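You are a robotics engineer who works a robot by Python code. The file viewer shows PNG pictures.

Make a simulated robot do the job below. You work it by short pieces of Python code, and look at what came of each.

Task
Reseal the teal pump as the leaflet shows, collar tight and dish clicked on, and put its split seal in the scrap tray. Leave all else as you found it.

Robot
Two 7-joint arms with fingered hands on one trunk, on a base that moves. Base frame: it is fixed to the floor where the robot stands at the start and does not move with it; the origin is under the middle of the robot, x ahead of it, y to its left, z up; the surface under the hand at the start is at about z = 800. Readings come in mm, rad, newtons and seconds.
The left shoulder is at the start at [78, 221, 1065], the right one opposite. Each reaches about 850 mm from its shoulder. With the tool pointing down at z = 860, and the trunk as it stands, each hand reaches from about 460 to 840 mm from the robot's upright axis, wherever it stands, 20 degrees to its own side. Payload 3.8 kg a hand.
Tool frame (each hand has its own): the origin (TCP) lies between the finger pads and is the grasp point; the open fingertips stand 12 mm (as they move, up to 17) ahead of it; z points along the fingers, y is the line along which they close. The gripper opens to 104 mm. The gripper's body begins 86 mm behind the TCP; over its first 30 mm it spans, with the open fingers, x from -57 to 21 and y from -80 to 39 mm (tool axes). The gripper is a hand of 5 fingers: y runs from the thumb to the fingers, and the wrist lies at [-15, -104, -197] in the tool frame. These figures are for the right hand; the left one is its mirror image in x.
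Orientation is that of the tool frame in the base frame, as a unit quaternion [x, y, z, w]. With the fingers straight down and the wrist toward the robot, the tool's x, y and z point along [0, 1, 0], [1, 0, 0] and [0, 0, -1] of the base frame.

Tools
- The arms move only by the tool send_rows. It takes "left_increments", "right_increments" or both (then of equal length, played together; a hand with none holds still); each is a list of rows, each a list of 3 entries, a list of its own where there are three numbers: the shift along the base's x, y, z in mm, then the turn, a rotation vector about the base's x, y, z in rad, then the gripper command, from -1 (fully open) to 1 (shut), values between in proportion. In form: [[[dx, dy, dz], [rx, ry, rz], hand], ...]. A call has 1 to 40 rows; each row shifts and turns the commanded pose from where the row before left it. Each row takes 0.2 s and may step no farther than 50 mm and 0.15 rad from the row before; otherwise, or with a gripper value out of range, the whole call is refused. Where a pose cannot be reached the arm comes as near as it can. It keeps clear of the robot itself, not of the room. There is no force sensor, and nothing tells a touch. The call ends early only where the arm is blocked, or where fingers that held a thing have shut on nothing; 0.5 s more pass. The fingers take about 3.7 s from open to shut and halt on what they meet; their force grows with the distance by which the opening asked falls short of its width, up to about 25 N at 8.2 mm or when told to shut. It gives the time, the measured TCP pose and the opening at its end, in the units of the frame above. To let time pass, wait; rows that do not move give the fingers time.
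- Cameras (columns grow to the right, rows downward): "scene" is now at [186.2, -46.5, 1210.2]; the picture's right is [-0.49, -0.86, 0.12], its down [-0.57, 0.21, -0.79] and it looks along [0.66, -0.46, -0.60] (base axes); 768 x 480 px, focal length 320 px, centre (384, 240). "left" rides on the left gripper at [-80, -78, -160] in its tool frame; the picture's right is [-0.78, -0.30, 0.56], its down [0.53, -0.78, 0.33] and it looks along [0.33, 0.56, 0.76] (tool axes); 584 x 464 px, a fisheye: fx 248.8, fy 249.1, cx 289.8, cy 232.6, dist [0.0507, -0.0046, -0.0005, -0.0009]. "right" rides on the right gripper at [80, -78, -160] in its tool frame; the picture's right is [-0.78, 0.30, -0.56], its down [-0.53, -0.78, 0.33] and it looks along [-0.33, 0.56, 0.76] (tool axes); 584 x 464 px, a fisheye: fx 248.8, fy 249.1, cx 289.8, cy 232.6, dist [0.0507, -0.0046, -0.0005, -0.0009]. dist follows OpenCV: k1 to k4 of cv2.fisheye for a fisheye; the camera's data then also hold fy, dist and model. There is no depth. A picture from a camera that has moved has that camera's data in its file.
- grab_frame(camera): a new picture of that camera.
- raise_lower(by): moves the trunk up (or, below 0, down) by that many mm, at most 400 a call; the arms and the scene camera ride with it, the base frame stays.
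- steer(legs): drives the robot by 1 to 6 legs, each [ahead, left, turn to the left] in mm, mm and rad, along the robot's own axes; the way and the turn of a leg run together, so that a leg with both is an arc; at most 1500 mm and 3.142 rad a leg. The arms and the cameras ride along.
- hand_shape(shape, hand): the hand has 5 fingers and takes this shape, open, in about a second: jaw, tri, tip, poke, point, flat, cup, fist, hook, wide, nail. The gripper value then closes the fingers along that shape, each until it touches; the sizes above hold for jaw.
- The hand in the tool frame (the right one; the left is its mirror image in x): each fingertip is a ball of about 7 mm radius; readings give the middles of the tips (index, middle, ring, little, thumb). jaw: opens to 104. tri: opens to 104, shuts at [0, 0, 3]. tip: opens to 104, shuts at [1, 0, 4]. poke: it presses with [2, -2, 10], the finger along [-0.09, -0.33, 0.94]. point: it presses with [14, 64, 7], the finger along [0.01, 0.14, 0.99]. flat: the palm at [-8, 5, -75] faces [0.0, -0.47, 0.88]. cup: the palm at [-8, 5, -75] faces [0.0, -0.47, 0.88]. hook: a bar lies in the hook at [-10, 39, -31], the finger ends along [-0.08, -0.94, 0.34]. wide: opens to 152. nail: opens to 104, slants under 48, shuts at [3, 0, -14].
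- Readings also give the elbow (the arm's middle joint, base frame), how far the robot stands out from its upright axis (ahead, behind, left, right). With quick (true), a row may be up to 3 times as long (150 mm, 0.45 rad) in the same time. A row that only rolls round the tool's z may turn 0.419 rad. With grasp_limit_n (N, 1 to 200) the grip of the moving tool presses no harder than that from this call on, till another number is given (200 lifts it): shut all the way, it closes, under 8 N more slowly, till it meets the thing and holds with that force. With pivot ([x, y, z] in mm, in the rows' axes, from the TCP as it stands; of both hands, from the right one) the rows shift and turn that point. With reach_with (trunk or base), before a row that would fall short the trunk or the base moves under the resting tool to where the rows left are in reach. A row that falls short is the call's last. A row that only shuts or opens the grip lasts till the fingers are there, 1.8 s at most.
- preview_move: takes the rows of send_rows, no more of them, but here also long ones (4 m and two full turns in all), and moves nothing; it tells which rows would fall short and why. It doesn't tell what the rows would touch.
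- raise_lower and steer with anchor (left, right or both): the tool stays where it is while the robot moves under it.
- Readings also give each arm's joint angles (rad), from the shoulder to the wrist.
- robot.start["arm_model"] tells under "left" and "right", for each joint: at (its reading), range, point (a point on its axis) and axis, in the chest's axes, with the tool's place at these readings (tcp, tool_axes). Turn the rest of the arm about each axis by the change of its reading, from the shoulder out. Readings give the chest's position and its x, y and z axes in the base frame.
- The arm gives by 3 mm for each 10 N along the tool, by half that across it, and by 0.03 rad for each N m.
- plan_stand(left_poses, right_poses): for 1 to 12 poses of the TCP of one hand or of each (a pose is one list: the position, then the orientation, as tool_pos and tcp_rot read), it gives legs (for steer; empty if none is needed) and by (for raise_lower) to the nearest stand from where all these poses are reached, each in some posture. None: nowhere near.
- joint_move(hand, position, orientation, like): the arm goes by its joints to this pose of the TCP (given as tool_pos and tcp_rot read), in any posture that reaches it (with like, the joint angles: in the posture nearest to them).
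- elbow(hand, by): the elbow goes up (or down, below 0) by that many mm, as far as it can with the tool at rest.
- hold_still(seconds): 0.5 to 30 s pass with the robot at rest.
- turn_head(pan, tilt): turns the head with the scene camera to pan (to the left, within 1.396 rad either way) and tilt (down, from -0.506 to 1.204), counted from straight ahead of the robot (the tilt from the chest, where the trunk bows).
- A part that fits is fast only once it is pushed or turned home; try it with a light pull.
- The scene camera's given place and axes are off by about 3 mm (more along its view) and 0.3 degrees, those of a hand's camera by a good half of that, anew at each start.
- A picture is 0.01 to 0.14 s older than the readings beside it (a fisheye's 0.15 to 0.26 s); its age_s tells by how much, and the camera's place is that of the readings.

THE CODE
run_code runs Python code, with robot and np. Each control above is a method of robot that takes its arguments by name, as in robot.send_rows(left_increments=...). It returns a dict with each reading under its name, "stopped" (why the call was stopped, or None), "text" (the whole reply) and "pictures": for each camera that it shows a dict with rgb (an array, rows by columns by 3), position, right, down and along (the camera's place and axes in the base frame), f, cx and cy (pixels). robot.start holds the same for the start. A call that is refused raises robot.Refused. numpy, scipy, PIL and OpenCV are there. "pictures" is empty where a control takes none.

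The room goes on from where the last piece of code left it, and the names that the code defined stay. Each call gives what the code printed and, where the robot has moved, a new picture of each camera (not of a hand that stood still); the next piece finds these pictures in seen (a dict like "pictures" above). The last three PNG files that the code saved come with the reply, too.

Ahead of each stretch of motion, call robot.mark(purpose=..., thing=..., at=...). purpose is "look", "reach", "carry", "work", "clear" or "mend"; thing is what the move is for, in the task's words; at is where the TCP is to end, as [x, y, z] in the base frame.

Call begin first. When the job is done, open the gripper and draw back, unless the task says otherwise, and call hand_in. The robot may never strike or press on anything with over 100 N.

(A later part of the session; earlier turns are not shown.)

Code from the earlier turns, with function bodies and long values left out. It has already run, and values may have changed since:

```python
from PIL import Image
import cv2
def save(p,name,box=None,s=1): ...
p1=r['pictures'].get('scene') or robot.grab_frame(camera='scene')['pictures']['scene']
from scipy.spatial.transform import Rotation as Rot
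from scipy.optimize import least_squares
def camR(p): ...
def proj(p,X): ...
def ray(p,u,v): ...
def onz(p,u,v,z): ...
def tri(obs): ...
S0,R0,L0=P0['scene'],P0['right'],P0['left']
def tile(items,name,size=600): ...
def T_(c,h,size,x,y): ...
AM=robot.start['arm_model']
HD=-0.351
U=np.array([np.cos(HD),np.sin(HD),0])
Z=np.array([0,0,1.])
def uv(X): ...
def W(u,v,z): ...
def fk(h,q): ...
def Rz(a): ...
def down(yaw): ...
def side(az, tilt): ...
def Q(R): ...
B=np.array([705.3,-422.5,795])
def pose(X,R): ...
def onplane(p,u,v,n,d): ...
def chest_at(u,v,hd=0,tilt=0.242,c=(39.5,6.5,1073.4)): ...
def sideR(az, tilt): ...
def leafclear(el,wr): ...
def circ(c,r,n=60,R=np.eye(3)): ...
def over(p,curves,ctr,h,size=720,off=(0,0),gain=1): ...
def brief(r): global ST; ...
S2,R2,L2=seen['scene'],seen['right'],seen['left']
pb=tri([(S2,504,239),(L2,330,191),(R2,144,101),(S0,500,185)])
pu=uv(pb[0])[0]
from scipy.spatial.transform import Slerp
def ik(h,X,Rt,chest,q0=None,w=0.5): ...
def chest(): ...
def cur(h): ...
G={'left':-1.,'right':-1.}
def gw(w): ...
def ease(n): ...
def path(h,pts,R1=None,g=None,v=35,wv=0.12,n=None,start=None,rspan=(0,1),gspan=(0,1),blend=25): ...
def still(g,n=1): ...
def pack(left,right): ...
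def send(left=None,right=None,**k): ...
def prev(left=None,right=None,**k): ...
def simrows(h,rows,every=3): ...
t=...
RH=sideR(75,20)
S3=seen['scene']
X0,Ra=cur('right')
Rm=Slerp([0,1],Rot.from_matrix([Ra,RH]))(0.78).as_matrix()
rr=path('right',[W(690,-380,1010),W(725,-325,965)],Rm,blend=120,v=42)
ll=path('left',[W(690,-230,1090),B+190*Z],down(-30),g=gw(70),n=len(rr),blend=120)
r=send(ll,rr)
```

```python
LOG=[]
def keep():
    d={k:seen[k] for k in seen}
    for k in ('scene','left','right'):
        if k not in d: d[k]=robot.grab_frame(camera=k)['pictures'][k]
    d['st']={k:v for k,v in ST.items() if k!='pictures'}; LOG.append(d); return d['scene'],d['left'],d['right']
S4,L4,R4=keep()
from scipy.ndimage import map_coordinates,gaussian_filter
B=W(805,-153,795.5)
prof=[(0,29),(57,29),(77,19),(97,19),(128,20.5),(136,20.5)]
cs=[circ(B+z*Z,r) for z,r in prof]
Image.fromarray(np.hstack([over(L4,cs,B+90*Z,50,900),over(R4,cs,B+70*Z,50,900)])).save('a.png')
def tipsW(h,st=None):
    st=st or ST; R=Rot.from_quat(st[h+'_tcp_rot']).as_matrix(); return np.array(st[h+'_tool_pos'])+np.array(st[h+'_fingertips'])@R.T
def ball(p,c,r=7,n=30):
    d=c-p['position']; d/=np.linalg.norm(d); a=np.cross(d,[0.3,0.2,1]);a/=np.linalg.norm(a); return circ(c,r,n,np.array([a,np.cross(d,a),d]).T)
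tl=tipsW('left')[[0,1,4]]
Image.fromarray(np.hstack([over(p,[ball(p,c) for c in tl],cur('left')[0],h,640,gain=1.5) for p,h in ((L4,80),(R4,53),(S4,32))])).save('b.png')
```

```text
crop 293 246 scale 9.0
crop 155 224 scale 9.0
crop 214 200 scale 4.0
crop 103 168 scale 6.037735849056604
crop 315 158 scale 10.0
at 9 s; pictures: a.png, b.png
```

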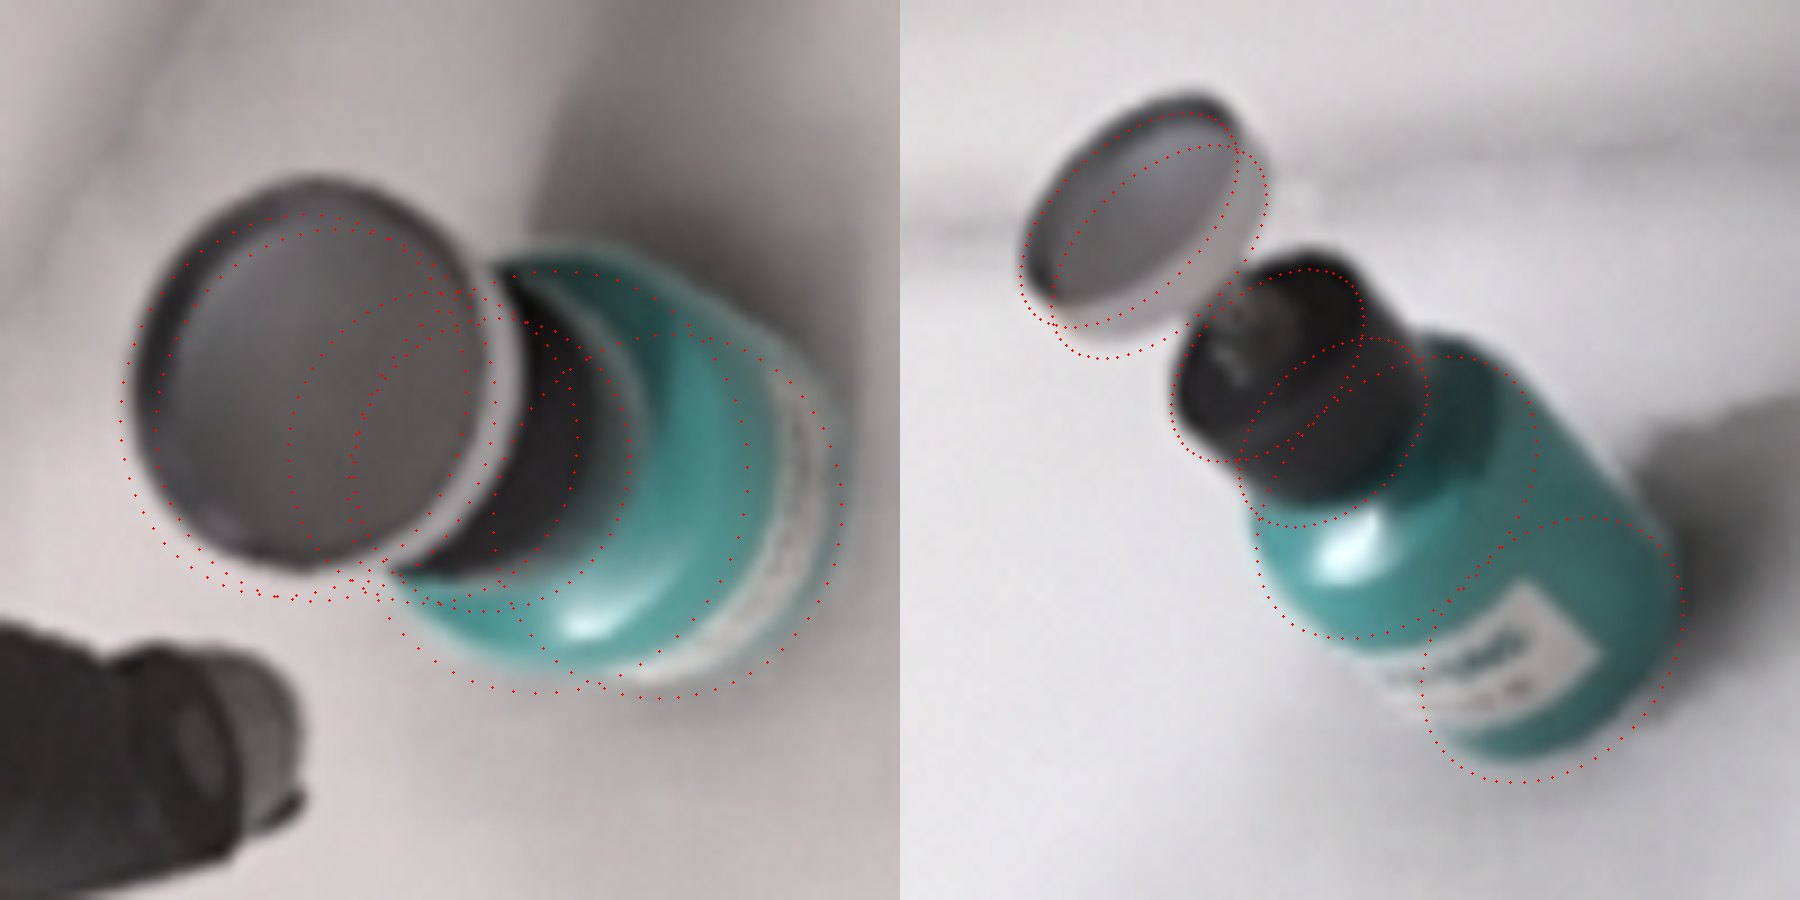

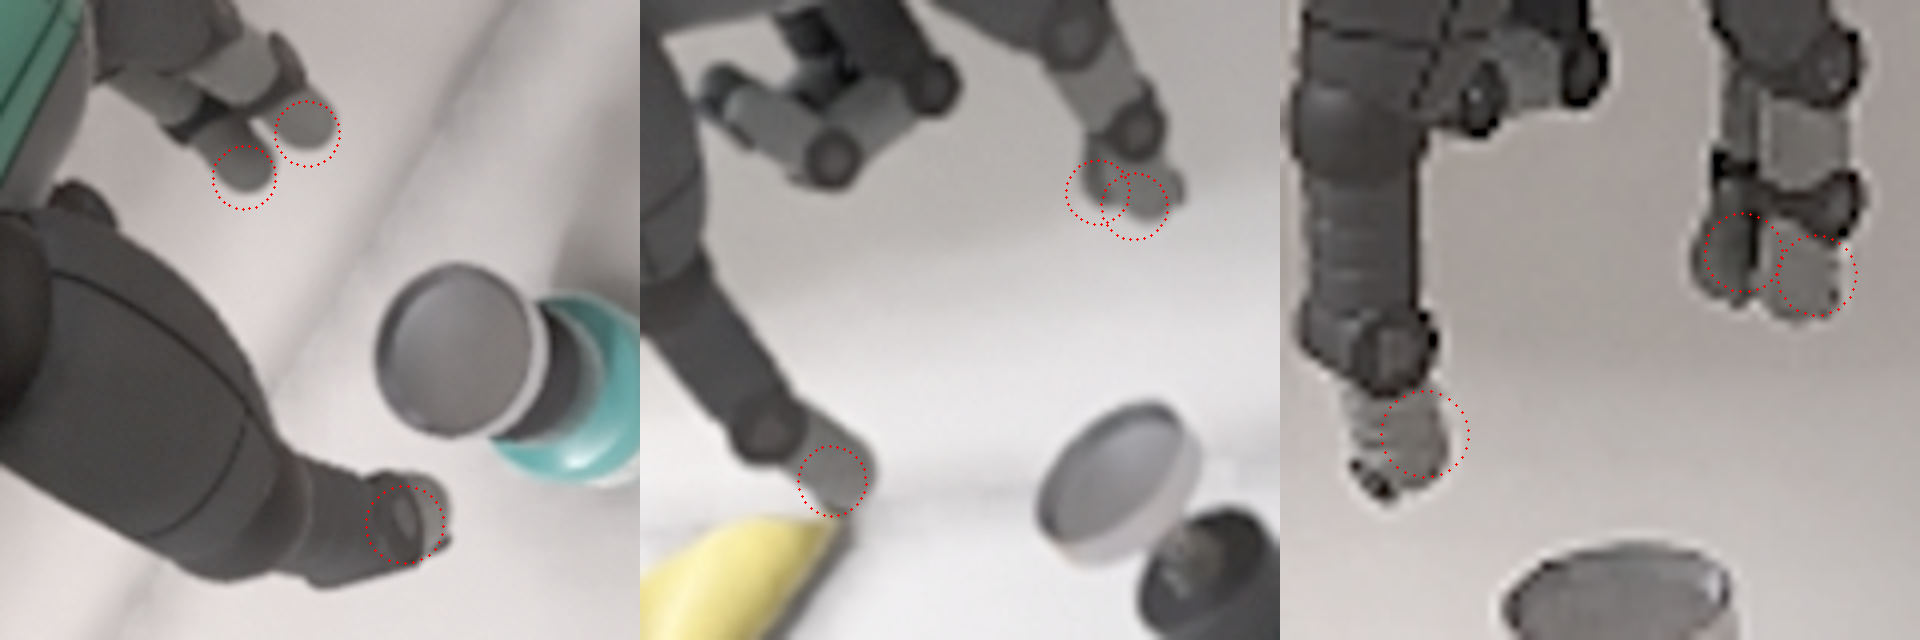

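```python
t=tri([(L4,293+310/9,246+374/9),(R4,155+228/9,224+199/9)]);print(uv(t[0]),t[1])
B=W(806.5,-154.5,795.5)
robot.mark(purpose='reach',thing='bottle of the teal pump',at=(B+49*Z).tolist())
r=robot.elbow(hand='right',by=70); brief(r)
rr=path('right',[B+49*Z-115*RH[:,2]+8*Z,B+49*Z-60*RH[:,2]],RH,blend=60,v=30)
simrows('right',rr); 
r=send(None,rr)
```

```text
[ 802.93 -157.91  936.62] [[-0.5, -0.7], [-0.2, 0.6]]
t 10.6 stopped None
  left uv [ 805.2 -154.2  985.6] w 71.8 el [ 448.   51. 1070.] q [ 1.79  0.7  -1.17  1.29  1.41 -1.29  0.04]
  right uv [ 724.4 -328.5  966.5] w 103.9 el [ 414. -741.  975.] q [ 1.38  0.75 -1.07  1.97  0.77 -0.89  1.76]
right 0 [ 727. -325.  963.] 0.0 [ 1.37  0.74 -1.08  1.96  0.75 -0.87  1.77] el [ 415. -738.  976.] wr [ 587. -470. 1060.] (877, 596)
right 3 [ 759. -284.  919.] 0.0 [ 1.26  0.58 -1.1   1.78  0.55 -0.73  1.86] el [ 426. -699.  939.] wr [ 614. -435.  999.] (836, 561)
right 6 [ 787. -227.  875.] 0.0 [ 1.14  0.35 -1.07  1.53  0.32 -0.56  1.96] el [ 430. -636.  898.] wr [ 638. -383.  934.] (774, 509)
right 8 [ 792. -209.  865.] 0.0 [ 1.11  0.28 -1.06  1.46  0.25 -0.52  1.99] el [ 429. -615.  889.] wr [ 642. -366.  918.] (754, 492)
t 12.8 stopped None
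  left uv [ 805.2 -154.1  985.6] w 71.8 el [ 448.   51. 1070.] q [ 1.78  0.7  -1.17  1.29  1.41 -1.29  0.04]
  right uv [ 792.4 -206.4  866.7] w 103.9 el [ 427. -614.  891.] q [ 1.11  0.28 -1.06  1.46  0.24 -0.53  1.99]
at 13 s; pictures: scene, right
```

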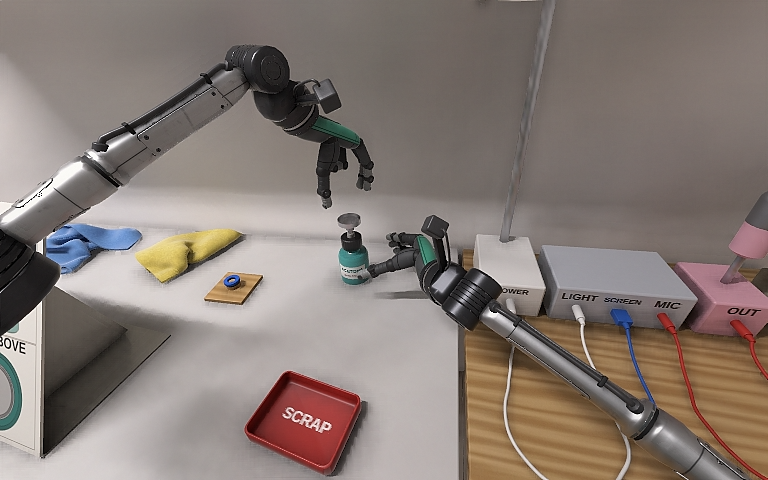

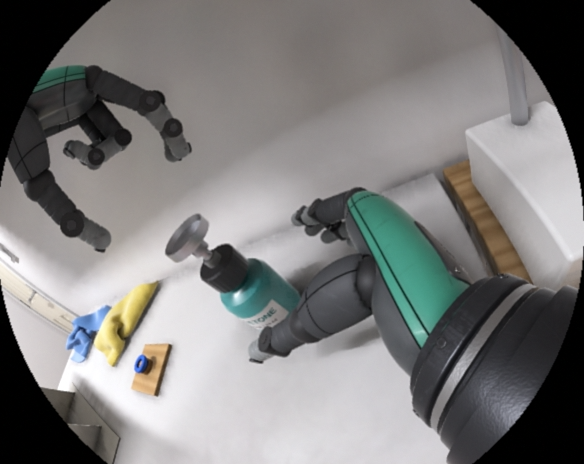

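```python
def snap():
    d={k:robot.grab_frame(camera=k)['pictures'][k] for k in ('scene','left','right')}
    for k in d: d[k]['cam']=k
    d['st']={k:v for k,v in ST.items() if k!='pictures'}; LOG.append(d); return d['scene'],d['left'],d['right']
S5,L5,R5=snap()
for p in (S0,p1,S2,S3,S4): p['cam']='scene'
for p in (L0,L2,L4): p['cam']='left'
for p in (R0,R2,R4): p['cam']='right'
def chan(p,kind):
    a=p['rgb'].astype(float); r_,g_,b_=a[...,0],a[...,1],a[...,2]
    return {'blue':b_-r_,'wood':r_-b_,'teal':g_-r_,'dark':-(r_+g_+b_)/3,'black':-g_,'lum':(r_+g_+b_)/3}[kind]
def outline(p,kind,thr,c,h,up=8):
    x0,y0=max(0,int(c[0]-h)),max(0,int(c[1]-h)); a=chan(p,kind)[y0:y0+2*h,x0:x0+2*h]
    a=cv2.resize(a,None,fx=up,fy=up,interpolation=cv2.INTER_CUBIC)
    cn,_=cv2.findContours((a>thr).astype(np.uint8),cv2.RETR_EXTERNAL,cv2.CHAIN_APPROX_NONE)
    cn=max(cn,key=cv2.contourArea)[:,0,:]
    return (cn+.5)/up+[x0,y0]
def show(p,pts,c,h,size=320,gain=1):
    x0,y0=int(c[0]-h),int(c[1]-h); s=size/(2*h)
    im=np.array(Image.fromarray(p['rgb']).crop((x0,y0,x0+2*h,y0+2*h)).resize((size,size),Image.BICUBIC))
    if gain!=1: im=(255*(im/255.)**(1/gain)).astype(np.uint8)
    for col,P in zip([(255,0,0),(0,255,0),(255,255,0),(255,0,255)]*5,pts):
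        for x,y in (np.array(P).reshape(-1,2)-[x0,y0])*s: cv2.circle(im,(int(x),int(y)),1,col,-1)
    return im
PICS=dict(S0=S0,p1=p1,S4=S4,L0=L0,L4=L4,R0=R0,R4=R4,R5=R5)
SE=W(740,78,816); OB=[]; ims=[]
for k,p in PICS.items():
    c=proj(p,SE)[0]
    o=outline(p,'blue',25,c,20); OB.append((k,'seal',o)); o2=outline(p,'wood',48,proj(p,SE-14*Z)[0],38)
    if k!='L4': OB.append((k,'pad',o2))
    ims.append(show(p,[o[::10],o2[::10]],c,40,400))
Image.fromarray(np.vstack([np.hstack(ims[:4]),np.hstack(ims[4:])])).save('a.png')
cs=[circ(B+z*Z,r) for z,r in prof]
tl=tipsW('left')[[0,1,4]]
Image.fromarray(np.hstack([over(R5,cs,B+85*Z,60,900,gain=1.3),over(R5,[ball(R5,c) for c in tl],cur('left')[0],75,900,gain=1.5)])).save('b.png')
tr=tipsW('right')
Image.fromarray(np.hstack([over(p,[ball(p,c) for c in tr],cur('right')[0],h,640,gain=1.5) for p,h in ((R5,100),(L5,64),(S5,32))])).save('c.png')
```

```text
crop 168 210 scale 7.5
crop 57 115 scale 6.0
crop 184 178 scale 3.2
crop 317 200 scale 5.0
crop 348 221 scale 10.0
at 13 s; pictures: a.png, b.png, c.png
```

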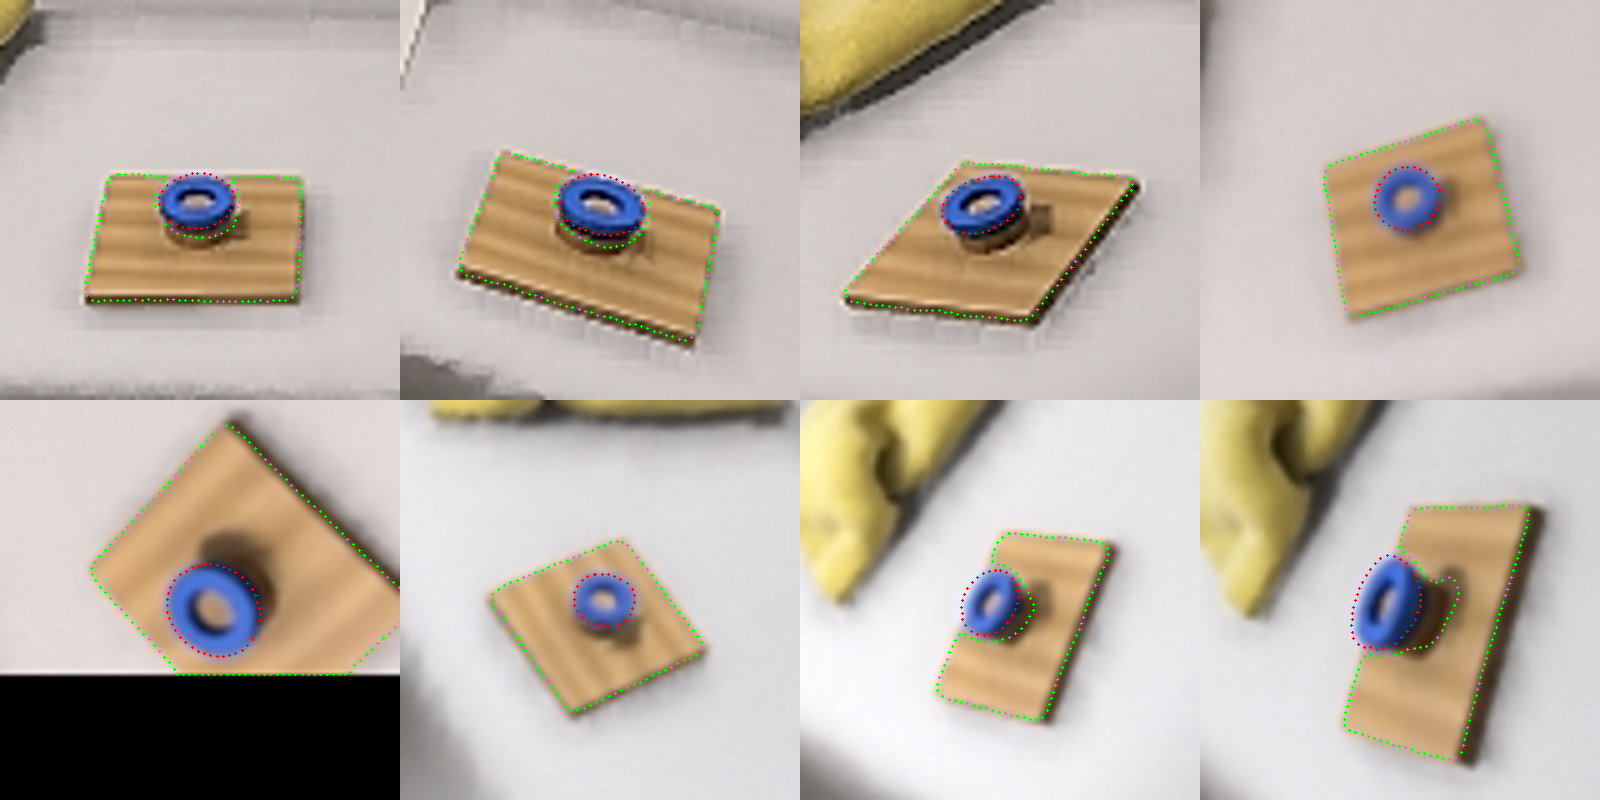

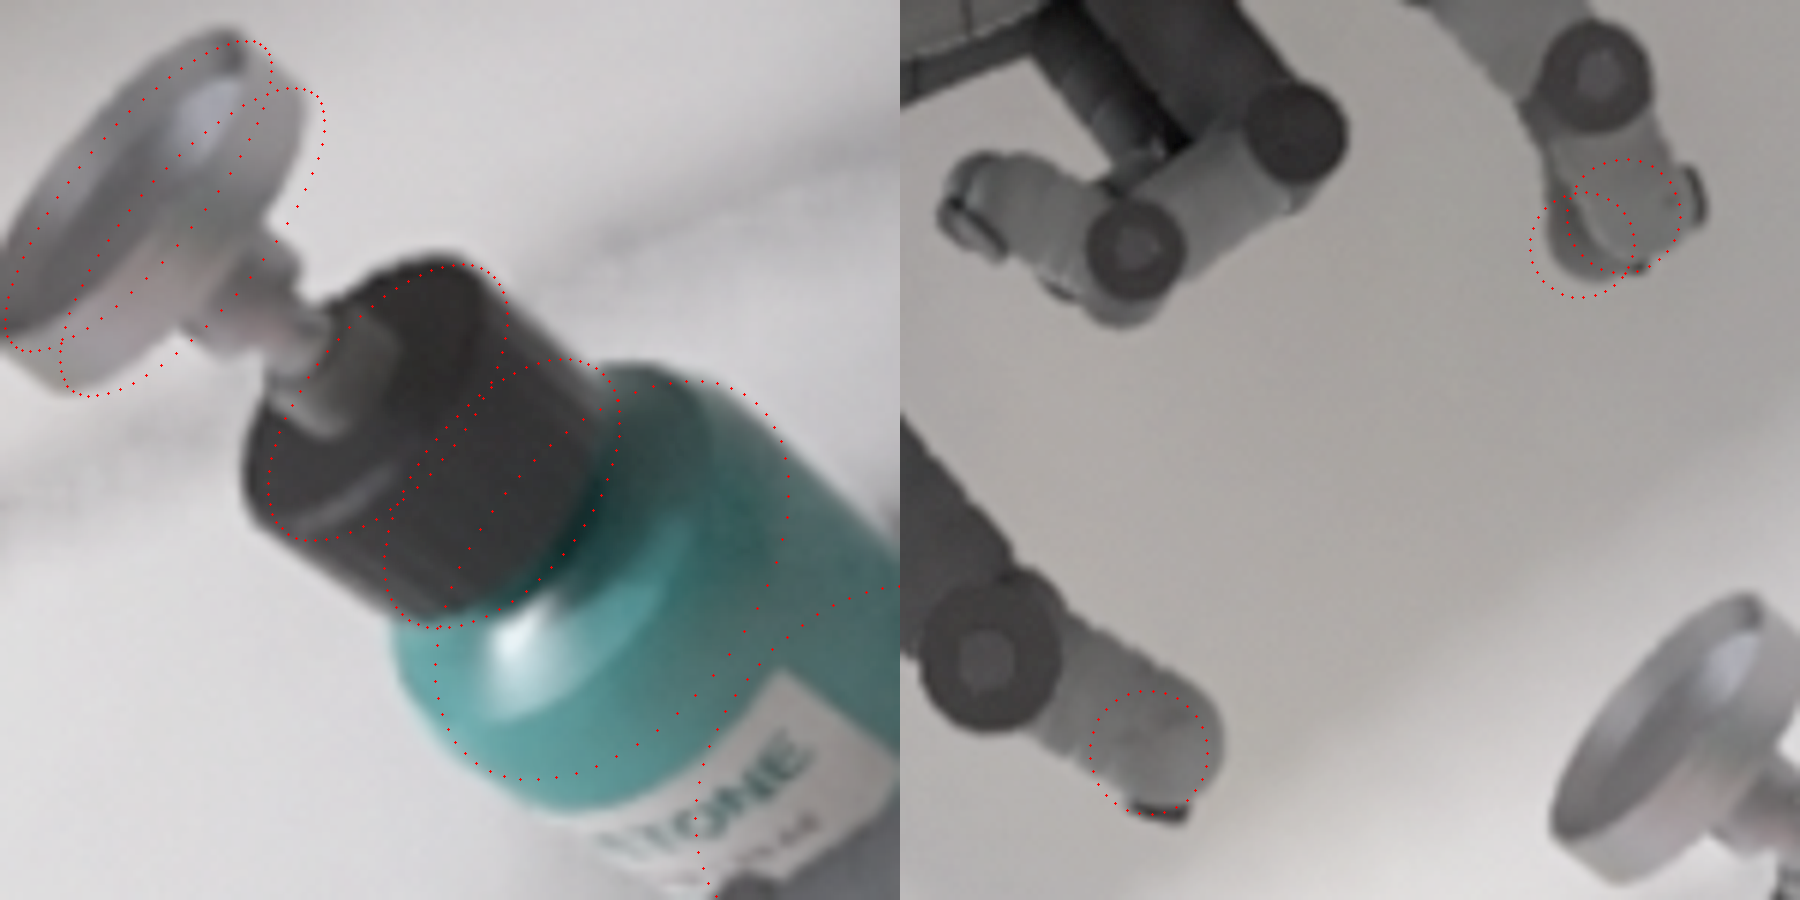

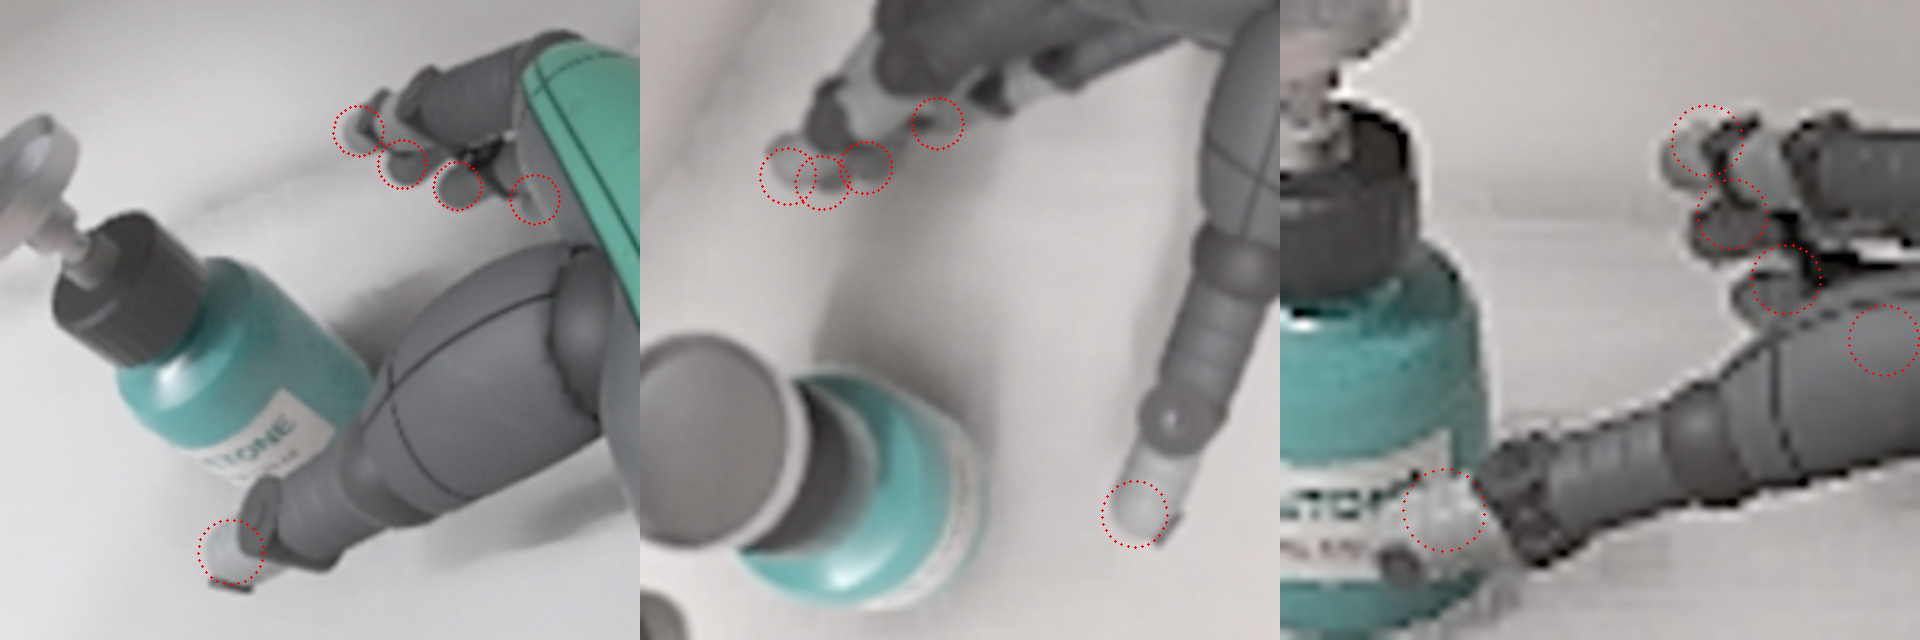

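```python
PICS.update(L5=L5,S5=S5)
st4,st5=LOG[0]['st'],LOG[1]['st']
def C(x0,y0,s,x,y): return np.array([x0+x/s,y0+y/s])
KN=[]
def kn(k,cr,h,st,d):
    for i,xy in d.items(): KN.append((k,tipsW(h,st)[i],C(*cr,*xy)))
kn('L4',(214,200,4),'left',st4,{0:(304,118),1:(243,161),4:(410,514)})
kn('R4',(103,168,6.0377),'left',st4,{0:(503,190),4:(197,476)})
kn('S4',(315,158,10),'left',st4,{0:(520,283),1:(449,262),4:(122,444)})
kn('R5',(57,115,6),'left',st5,{0:(737,207),1:(698,229),4:(257,743)})
kn('R5',(184,178,3.2),'right',st5,{0:(363,127),1:(403,160),2:(462,185),4:(235,550)})
kn('L5',(317,200,5),'right',st5,{0:(154,158),1:(186,168),2:(228,154),4:(502,503)})
kn('S5',(348,221,10),'right',st5,{0:(415,157),1:(442,228),2:(486,295),4:(144,525)})
DP=[('S0',(400.4,166.5)),('p1',(741.7,232.6)),('R0',T_((247,192),36,720,503,205)),('L0',T_((464,120),36,720,347,118)),('L4',(293+310/9,246+374/9)),('R4',(155+228/9,224+199/9)),('R5',C(168,210,7.5,117,185)),('S4',C(315,158,10,335,598))]
CAL={k:np.zeros(6) for k in ('scene','left','right')}
def cal(p,c=None,e=None):
    c=CAL[p['cam']] if c is None else c
    if e is not None: c=c+e
    R=camR(p); q=dict(p); q['position']=p['position']+R@c[:3]; R=R@cv2.Rodrigues(c[3:]*1e-3)[0]
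    q['right'],q['down'],q['along']=R.T; return q
DIRS=np.array([[np.cos(a),np.sin(a)] for a in np.linspace(0,2*np.pi,16,endpoint=False)])
def sup(P): return (P@DIRS.T).max(0)
keys=list(PICS)
def unpack(x):
    cc=dict(scene=x[0:6],left=x[6:12],right=x[12:18]); return cc,{k:cal(PICS[k],cc[PICS[k]['cam']],x[40+6*i:46+6*i]) for i,k in enumerate(keys)}
def res(x):
    cc,pc=unpack(x); out=[x[0:6]/[2.5,2.5,4,4,4,4],x[6:12]/[1.5,1.5,2.5,3,3,2.5],x[12:18]/[1.5,1.5,2.5,3,3,2.5],x[40:]/np.tile([.4,.4,.4,1,1,1],len(keys))]
    seal=np.r_[circ(x[18:21],x[21],40),circ(x[18:21]-x[22]*Z,x[21],40)]
    pad=x[23:26]+np.array([[1,1,0],[1,-1,0],[-1,1,0],[-1,-1,0]])@Rz(x[27]).T*x[26]
    for k,n,o in OB:
        d=sup(proj(pc[k],seal if n=='seal' else pad))-sup(o); out+=[(d-d.mean())/(0.8 if n=='seal' else 1.5),[d.mean()/.5]]
    for k,X,px in KN: out.append((proj(pc[k],X)[0]-px)/(0.4+1.0*pc[k]['f']/np.linalg.norm(X-pc[k]['position'])))
    for k,px in DP: out.append((proj(pc[k],x[28:31])[0]-px)/.5)
    out.append(x[31:40]); return np.concatenate(out)
x0=np.zeros(40+6*len(keys)); x0[18:21]=SE;x0[21:23]=14,4;x0[23:26]=SE-15*Z;x0[26:28]=40,HD;x0[28:31]=B+136*Z
s=least_squares(res,x0,loss='soft_l1'); x=s.x; sd=np.sqrt(np.diag(np.linalg.inv(s.jac.T@s.jac)))
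cc,pc=unpack(x); print(cc,s.cost,len(s.fun)); print('seal',uv(x[18:21]),x[21:23],sd[18:23]);print('pad',uv(x[23:26]),x[26:28]);print('dish',uv(x[28:31]),sd[28:31]); print(x[40:].reshape(-1,6))
for k,X,px in KN: print(k,proj(pc[k],X)[0]-px,end='; ')
for k,px in DP: print(k,proj(pc[k],x[28:31])[0]-px,end='; ')
CAL.update(cc); SE=x[18:21].copy(); DT=x[28:31].copy()
cs=[circ(DT+(z-136)*Z,r) for z,r in prof]
Image.fromarray(np.hstack([over(cal(L5),cs,B+90*Z,50,640),over(cal(R5),cs,B+75*Z,80,640),over(cal(S5),cs,B+70*Z,40,640)])).save('a.png')
```

```text
{'scene': array([ 2.27, -0.96,  0.57,  1.66,  1.99,  0.56]), 'left': array([-1.01,  2.19, -0.36, -1.89,  0.52, -0.49]), 'right': array([-0.66,  1.42, -1.36,  0.89, -0.62, -3.56])} 21.48400593446538 404
seal [734.19  75.34 825.44] [13.91  6.2 ] [0.89 0.69 0.99 0.39 0.93]
pad [734.03  75.54 805.46] [38.76 -0.35]
dish [ 803.01 -154.29  933.98] [0.9  0.51 0.68]
[[-0.04  0.04 -0.02 -0.18 -0.18  0.02]
 [ 0.08 -0.02 -0.    0.09  0.25  0.02]
 [ 0.05  0.06  0.03 -0.23  0.23  0.01]
 [ 0.06 -0.15 -0.04  0.44  0.31 -0.24]
 [-0.05  0.08 -0.01 -0.3  -0.1   0.07]
 [-0.03 -0.11 -0.11  0.58 -0.37  0.29]
 [-0.01  0.13  0.04 -0.2   0.07 -0.04]
 [-0.    0.05  0.04 -0.21  0.21 -0.68]
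 [-0.07  0.16  0.04 -0.31 -0.14  0.09]
 [-0.04 -0.11  0.    0.45 -0.18 -0.02]]
L4 [2.01 0.82]; L4 [1.49 1.12]; L4 [ 0.1  -0.93]; R4 [-0.2   1.44]; R4 [ 0.36 -0.83]; S4 [-0.35  0.18]; S4 [-0.57  0.01]; S4 [0.1  0.03]; R5 [-0.   -0.14]; R5 [-0.57  1.04]; R5 [ 0.7  -1.23]; R5 [-0.52 -0.03]; R5 [0.49 0.17]; R5 [-0.86 -0.84]; R5 [-0.49 -2.07]; L5 [-0.49  1.3 ]; L5 [-0.05  0.73]; L5 [0.21 0.54]; L5 [-0.66 -0.46]; S5 [-0.46 -0.44]; S5 [-0.65 -0.19]; S5 [ 0.35 -0.35]; S5 [ 0.18 -0.13]; S0 [0.22 0.06]; p1 [-0.07  0.13]; R0 [0.14 0.43]; L0 [-0.21 -0.12]; L4 [-0.47 -0.1 ]; R4 [-0.08  0.55]; R5 [-0.22 -0.02]; S4 [0.4  0.27]; crop 293 242 scale 6.4
crop 156 194 scale 4.0
crop 313 208 scale 8.0
at 13 s; pictures: a.png
```

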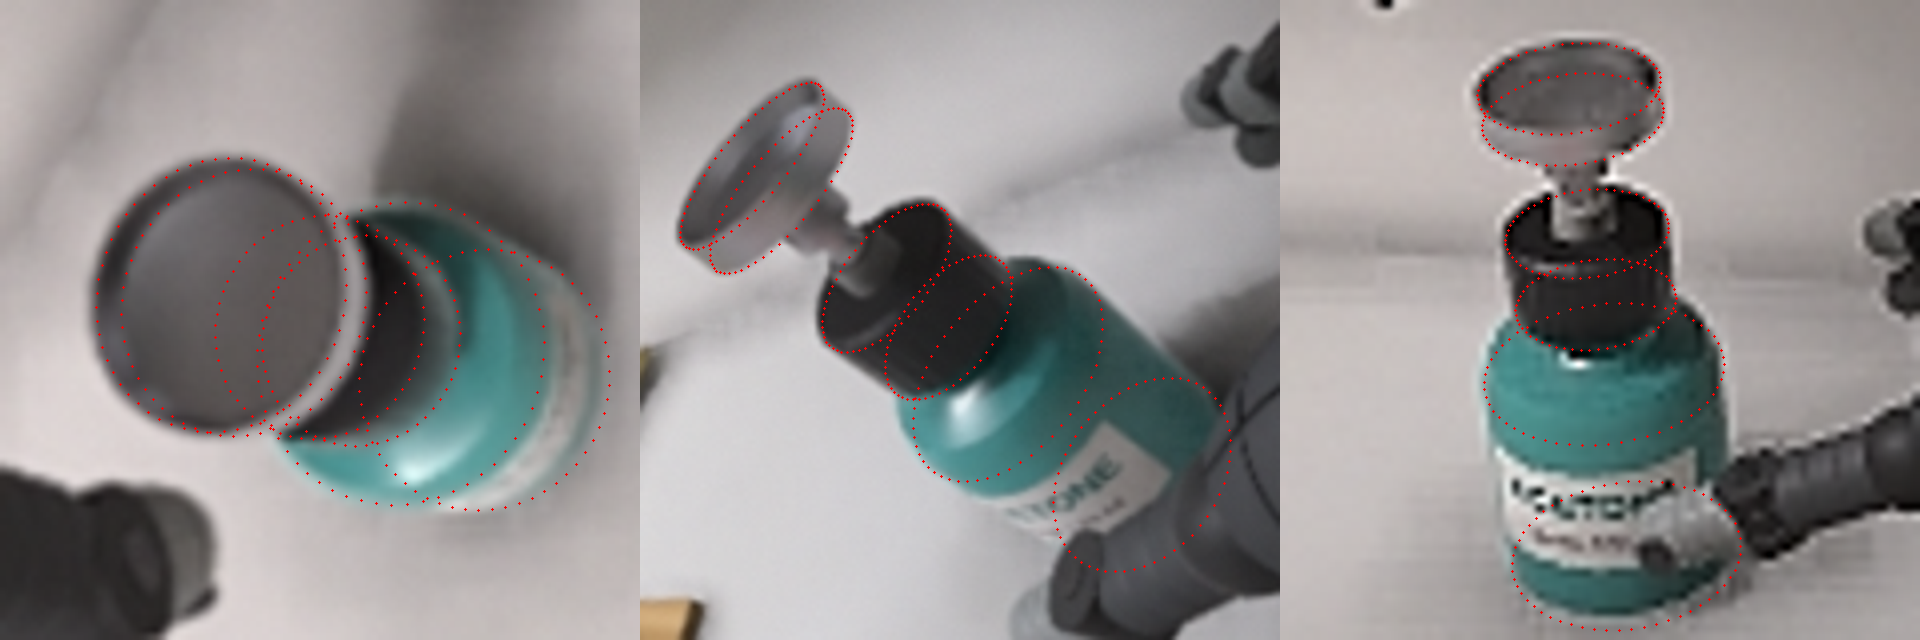

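```python
B=W(803.0,-154.3,800)
def jaxes(h,q):
    m=AM[h]; R=np.eye(3); out=[]
    for i in range(7):
        a=np.array(m['axis'][i]);a/=np.linalg.norm(a); out.append(R@a); R=R@cv2.Rodrigues(a*(q[i]-m['at'][i]))[0]
    return np.array(out)
def frame(a):
    a=a/np.linalg.norm(a); b=np.cross(a,[0.1,0.2,0.9]); b/=np.linalg.norm(b); return np.array([b,np.cross(a,b),a]).T
s0=robot.start; a=np.array(s0['chest axes']).T@jaxes('left',s0['left_joint angles'])[3]; e=np.array(s0['left_elbow'])
save(over(cal(p1),[circ(e+t*a,50,80,frame(a)) for t in (-45,0,45)],(140,170),140,840),'a.png')
XH=B+50*Z-4*RH[:,2]*[1,1,0]
q,err,pts=ik('right',XH,RH,chest(),ST['right_joint angles']); a=chest()[1]@jaxes('right',q)[3]; print(uv(pts[3]),uv(a),pts[3][2]-45*abs(a[2])-50*np.sqrt(1-a[2]**2))
```

```text
crop 0 30 scale 3.0
[ 435.17 -562.37  889.32] [ 0.52 -0.49  0.7 ] 822.1219510646837
at 13 s; pictures: a.png
```

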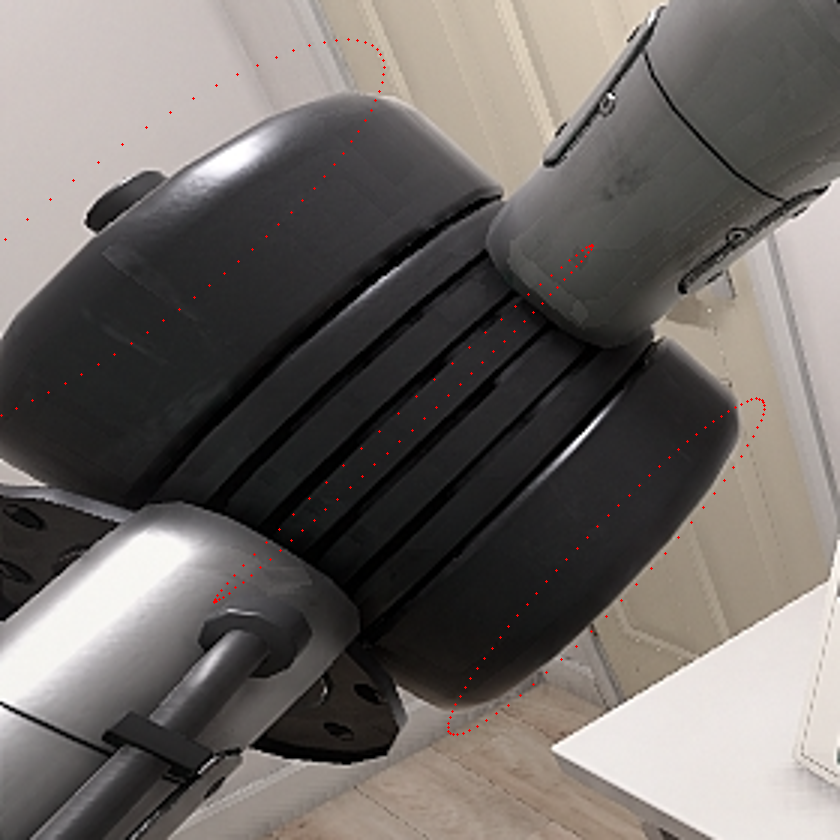

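```python
RL=down(-30)
XD=B+133.5*Z-0.9*RL[:,1]
rr=path('right',[XH],RH,g=gw(76),v=18)
ll=path('left',[XD],RL,g=gw(58),v=18,n=len(rr))
prev(ll,rr)
robot.mark(purpose='reach',thing='teal pump: bottle (right hand) and dish (left hand)',at=XH.tolist())
r=send(ll,rr); print(r['left_fingertips'],r['right_fingertips'],uv(XH),uv(XD))
S6,L6,R6=snap()
prof=[(0,29),(60,29),(75,19),(95,19),(126,20.5),(134,20.5)]
def view(curves,ctr,hs=(60,80,32),name='a.png',gain=1.3,pics=None):
    d=pics or LOG[-1]
    Image.fromarray(np.hstack([over(cal(d[k]),curves,ctr,h,640,gain=gain) for k,h in zip(('left','right','scene'),hs) if h])).save(name)
view([circ(B+z*Z,r_) for z,r_ in prof],B+85*Z,(64,100,50))
```

```text
every row is in reach
left fingertips at the last pose, as now bent (base frame): [[721.0, -460.0, 929.0], [735.0, -448.0, 929.0], [716.0, -400.0, 988.0], [724.0, -392.0, 995.0], [674.0, -388.0, 930.0]]
right fingertips at the last pose, as now bent (base frame): [[749.0, -454.0, 853.0], [747.0, -458.0, 836.0], [742.0, -466.0, 822.0], [727.0, -484.0, 814.0], [652.0, -389.0, 848.0]]
t 14.3 stopped None
  left uv [ 802.9 -154.2  934.4] w 59.5 el [ 439.   60. 1049.] q [ 1.69  0.74 -1.18  1.36  1.37 -1.21  0.06]
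  right uv [ 801.7 -158.5  848.6] w 77.1 el [ 435. -565.  887.] q [ 1.12  0.11 -1.07  1.26  0.15 -0.47  2.03]
[[-9.0, 36.0, 4.3], [8.6, 36.1, 3.4], [25.1, -7.4, -55.8], [37.4, -8.0, -62.1], [0.3, -37.2, 2.9]] [[5.8, 46.7, 3.1], [-11.2, 44.1, 3.7], [-27.2, 46.6, 0.4], [-43.3, 46.6, -14.0], [0.4, -46.0, 3.1]] [ 802.03 -157.93  850.  ] [ 802.22 -153.85  933.5 ]
crop 260 221 scale 5.0
crop 152 152 scale 3.2
crop 301 191 scale 6.4
at 14 s; pictures: scene, right, left, a.png
```

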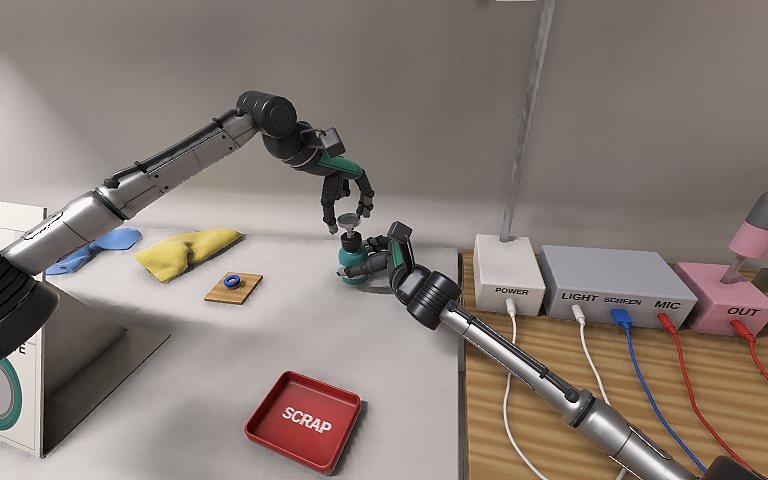

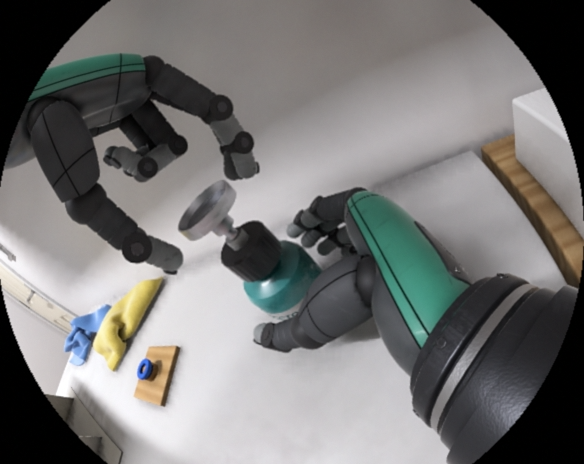

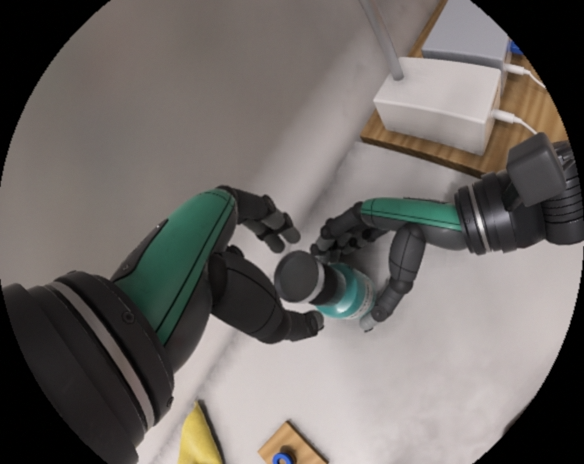

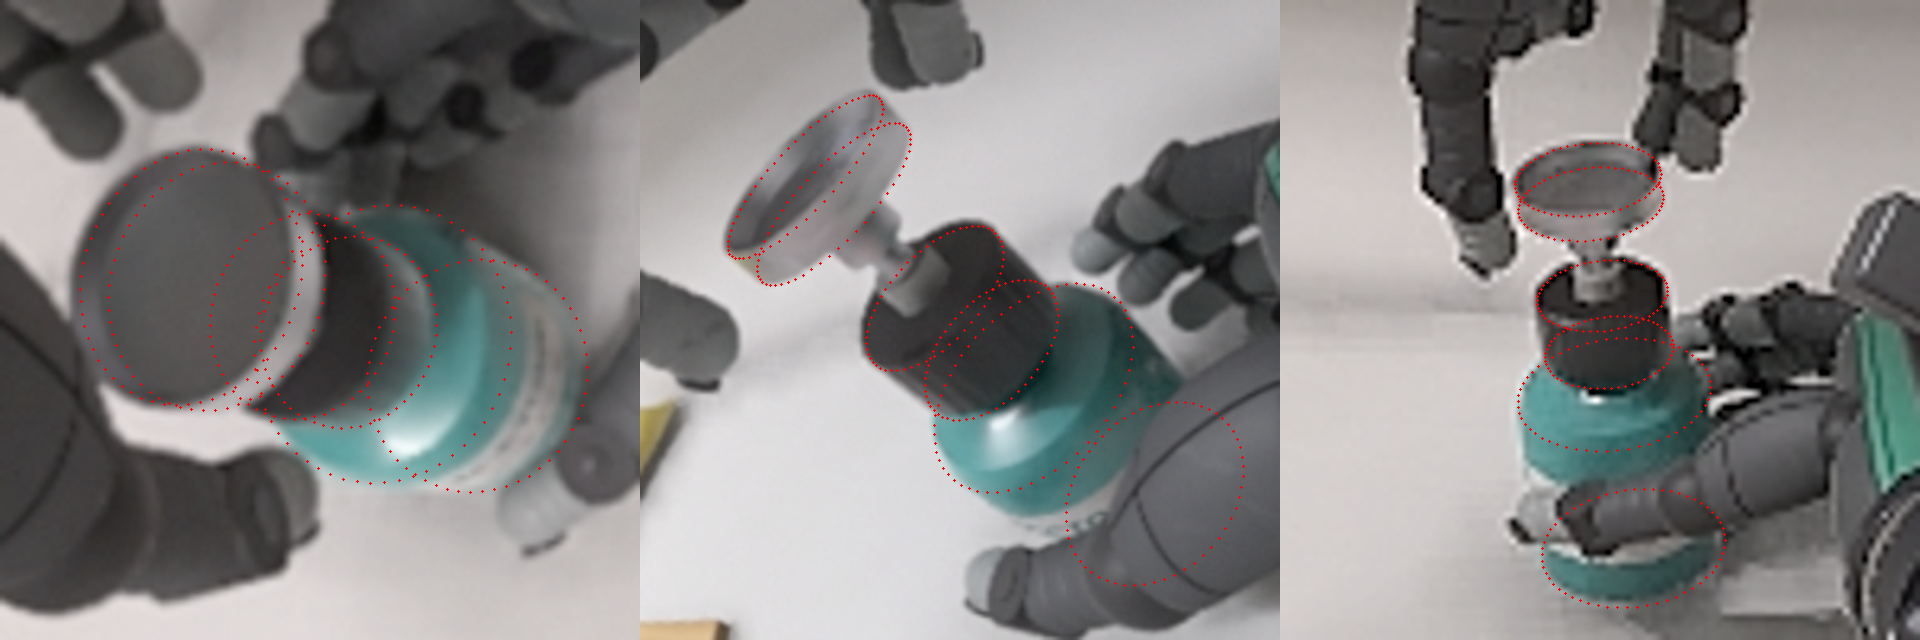

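```python
r=send(None,still(1,1)); print(r['right_fingertips'],r['right_tcp_rot'],Q(RH))
S7,L7,R7=snap()
view([circ(B+z*Z,r_) for z,r_ in prof],B+85*Z,(64,100,50))
```

```text
t 16.2 stopped None
  left uv [ 803.1 -154.2  934.3] w 59.5 el [ 439.   60. 1049.] q [ 1.69  0.74 -1.18  1.36  1.37 -1.21  0.06]
  right uv [ 801.6 -158.4  848.7] w 46.8 el [ 435. -565.  887.] q [ 1.12  0.11 -1.07  1.26  0.15 -0.47  2.03]
[[6.1, 32.4, 4.5], [-11.6, 32.6, 4.3], [-28.2, 29.5, 1.2], [-42.9, 41.6, -12.0], [0.8, -33.0, 2.4]] [0.727, 0.376, 0.51, -0.266] [0.726962186095209, 0.377539470321328, 0.5090244026972752, -0.2643559830906949]
crop 260 221 scale 5.0
crop 152 152 scale 3.2
crop 301 191 scale 6.4
at 16 s; pictures: scene, right, a.png
```

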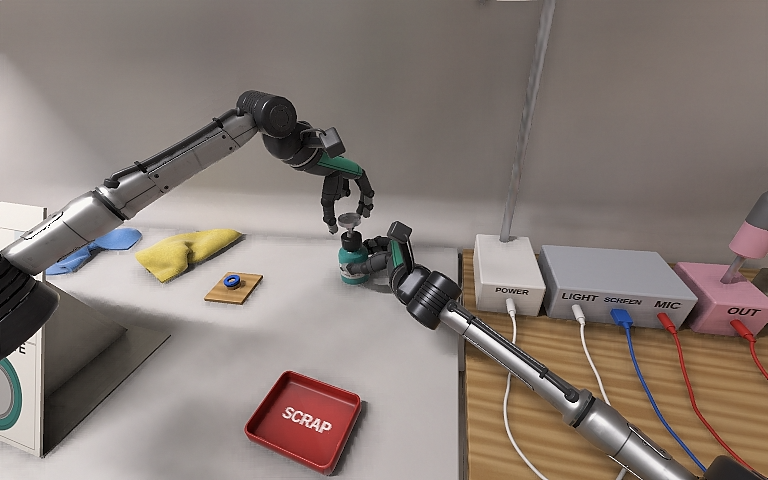

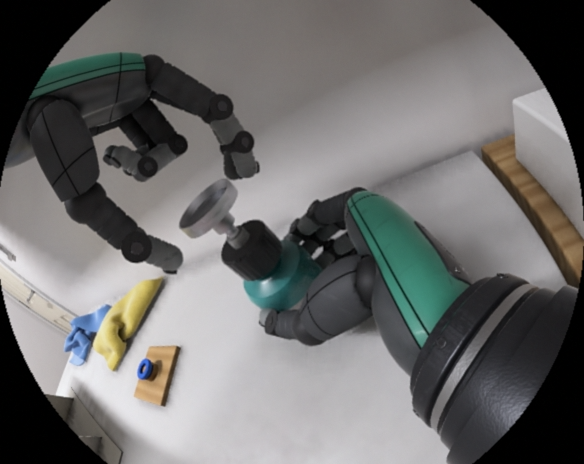

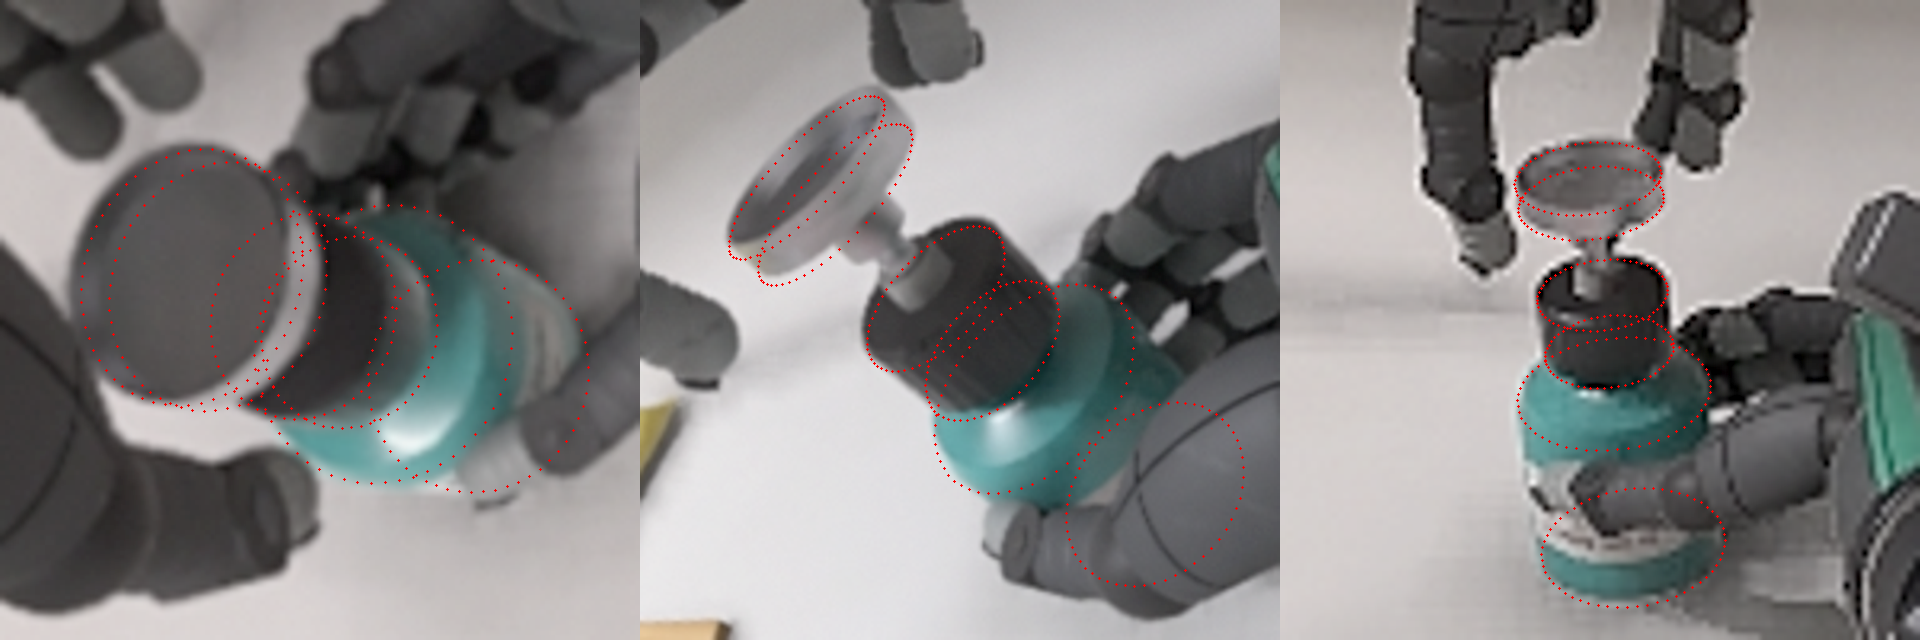

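```python
a=proj(cal(L7),DT)[0]+[-1.8,-0.6]; b=proj(cal(R7),DT)[0]+[0.8,-2.2]
t=tri([(cal(L7),*a),(cal(R7),*b)]); print(uv(t[0]),t[1])
d=(t[0]-0.7*RL[:,1]-cur('left')[0])*[1,1,0]+[0,0,-1]; print(uv(d))
assert np.linalg.norm(d)<3
r=send([[d.tolist(),[0,0,0],gw(50)]]+still(1)); print(r['left_fingertips']); GD=dict(ST)
S8,L8,R8=snap()
robot.mark(purpose='work',thing='dish',at=(cur('left')[0]+30*Z).tolist())
r=send([[[0,0,z],[0,0,0],1] for z in (2,3,3,4,5,6,7)]); print(r['left_fingertips'])
S9,L9,R9=snap()
view([circ(B+z*Z,r_) for z,r_ in prof],B+100*Z,(64,100,50),pics=LOG[-2])
view([circ(B+z*Z,r_) for z,r_ in prof[:4]],B+110*Z,(64,100,50),name='b.png')
```

```text
[ 804.98 -153.91  933.97] [[-0.1, -0.3], [-0.1, 0.4]]
[ 1.3   0.61 -1.  ]
t 18.1 stopped None
  left uv [ 803.6 -152.8  932.7] w 32.0 el [ 440.   60. 1047.] q [ 1.68  0.74 -1.18  1.35  1.37 -1.2   0.06]
  right uv [ 801.7 -158.4  848.6] w 45.4 el [ 435. -565.  887.] q [ 1.12  0.11 -1.07  1.26  0.15 -0.47  2.03]
[[-9.6, 22.5, 3.9], [9.3, 22.0, 3.5], [24.8, -7.1, -61.0], [35.4, -8.2, -67.2], [-0.2, -26.3, 2.6]]
t 19.9 stopped None
  left uv [ 804.8 -152.7  963.1] w 29.5 el [ 440.   57. 1060.] q [ 1.73  0.72 -1.16  1.33  1.38 -1.26  0.05]
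  right uv [ 802.  -158.5  848.5] w 45.4 el [ 436. -563.  892.] q [ 1.12  0.11 -1.07  1.26  0.15 -0.47  2.03]
[[-9.0, 22.7, 3.3], [9.3, 22.0, 3.5], [24.5, -4.5, -65.9], [37.2, -6.1, -71.2], [0.1, -24.0, 2.7]]
crop 253 216 scale 5.0
crop 138 139 scale 3.2
crop 301 184 scale 6.4
crop 262 220 scale 5.0
crop 128 130 scale 3.2
crop 300 180 scale 6.4
at 20 s; pictures: scene, left, a.png, b.png
```

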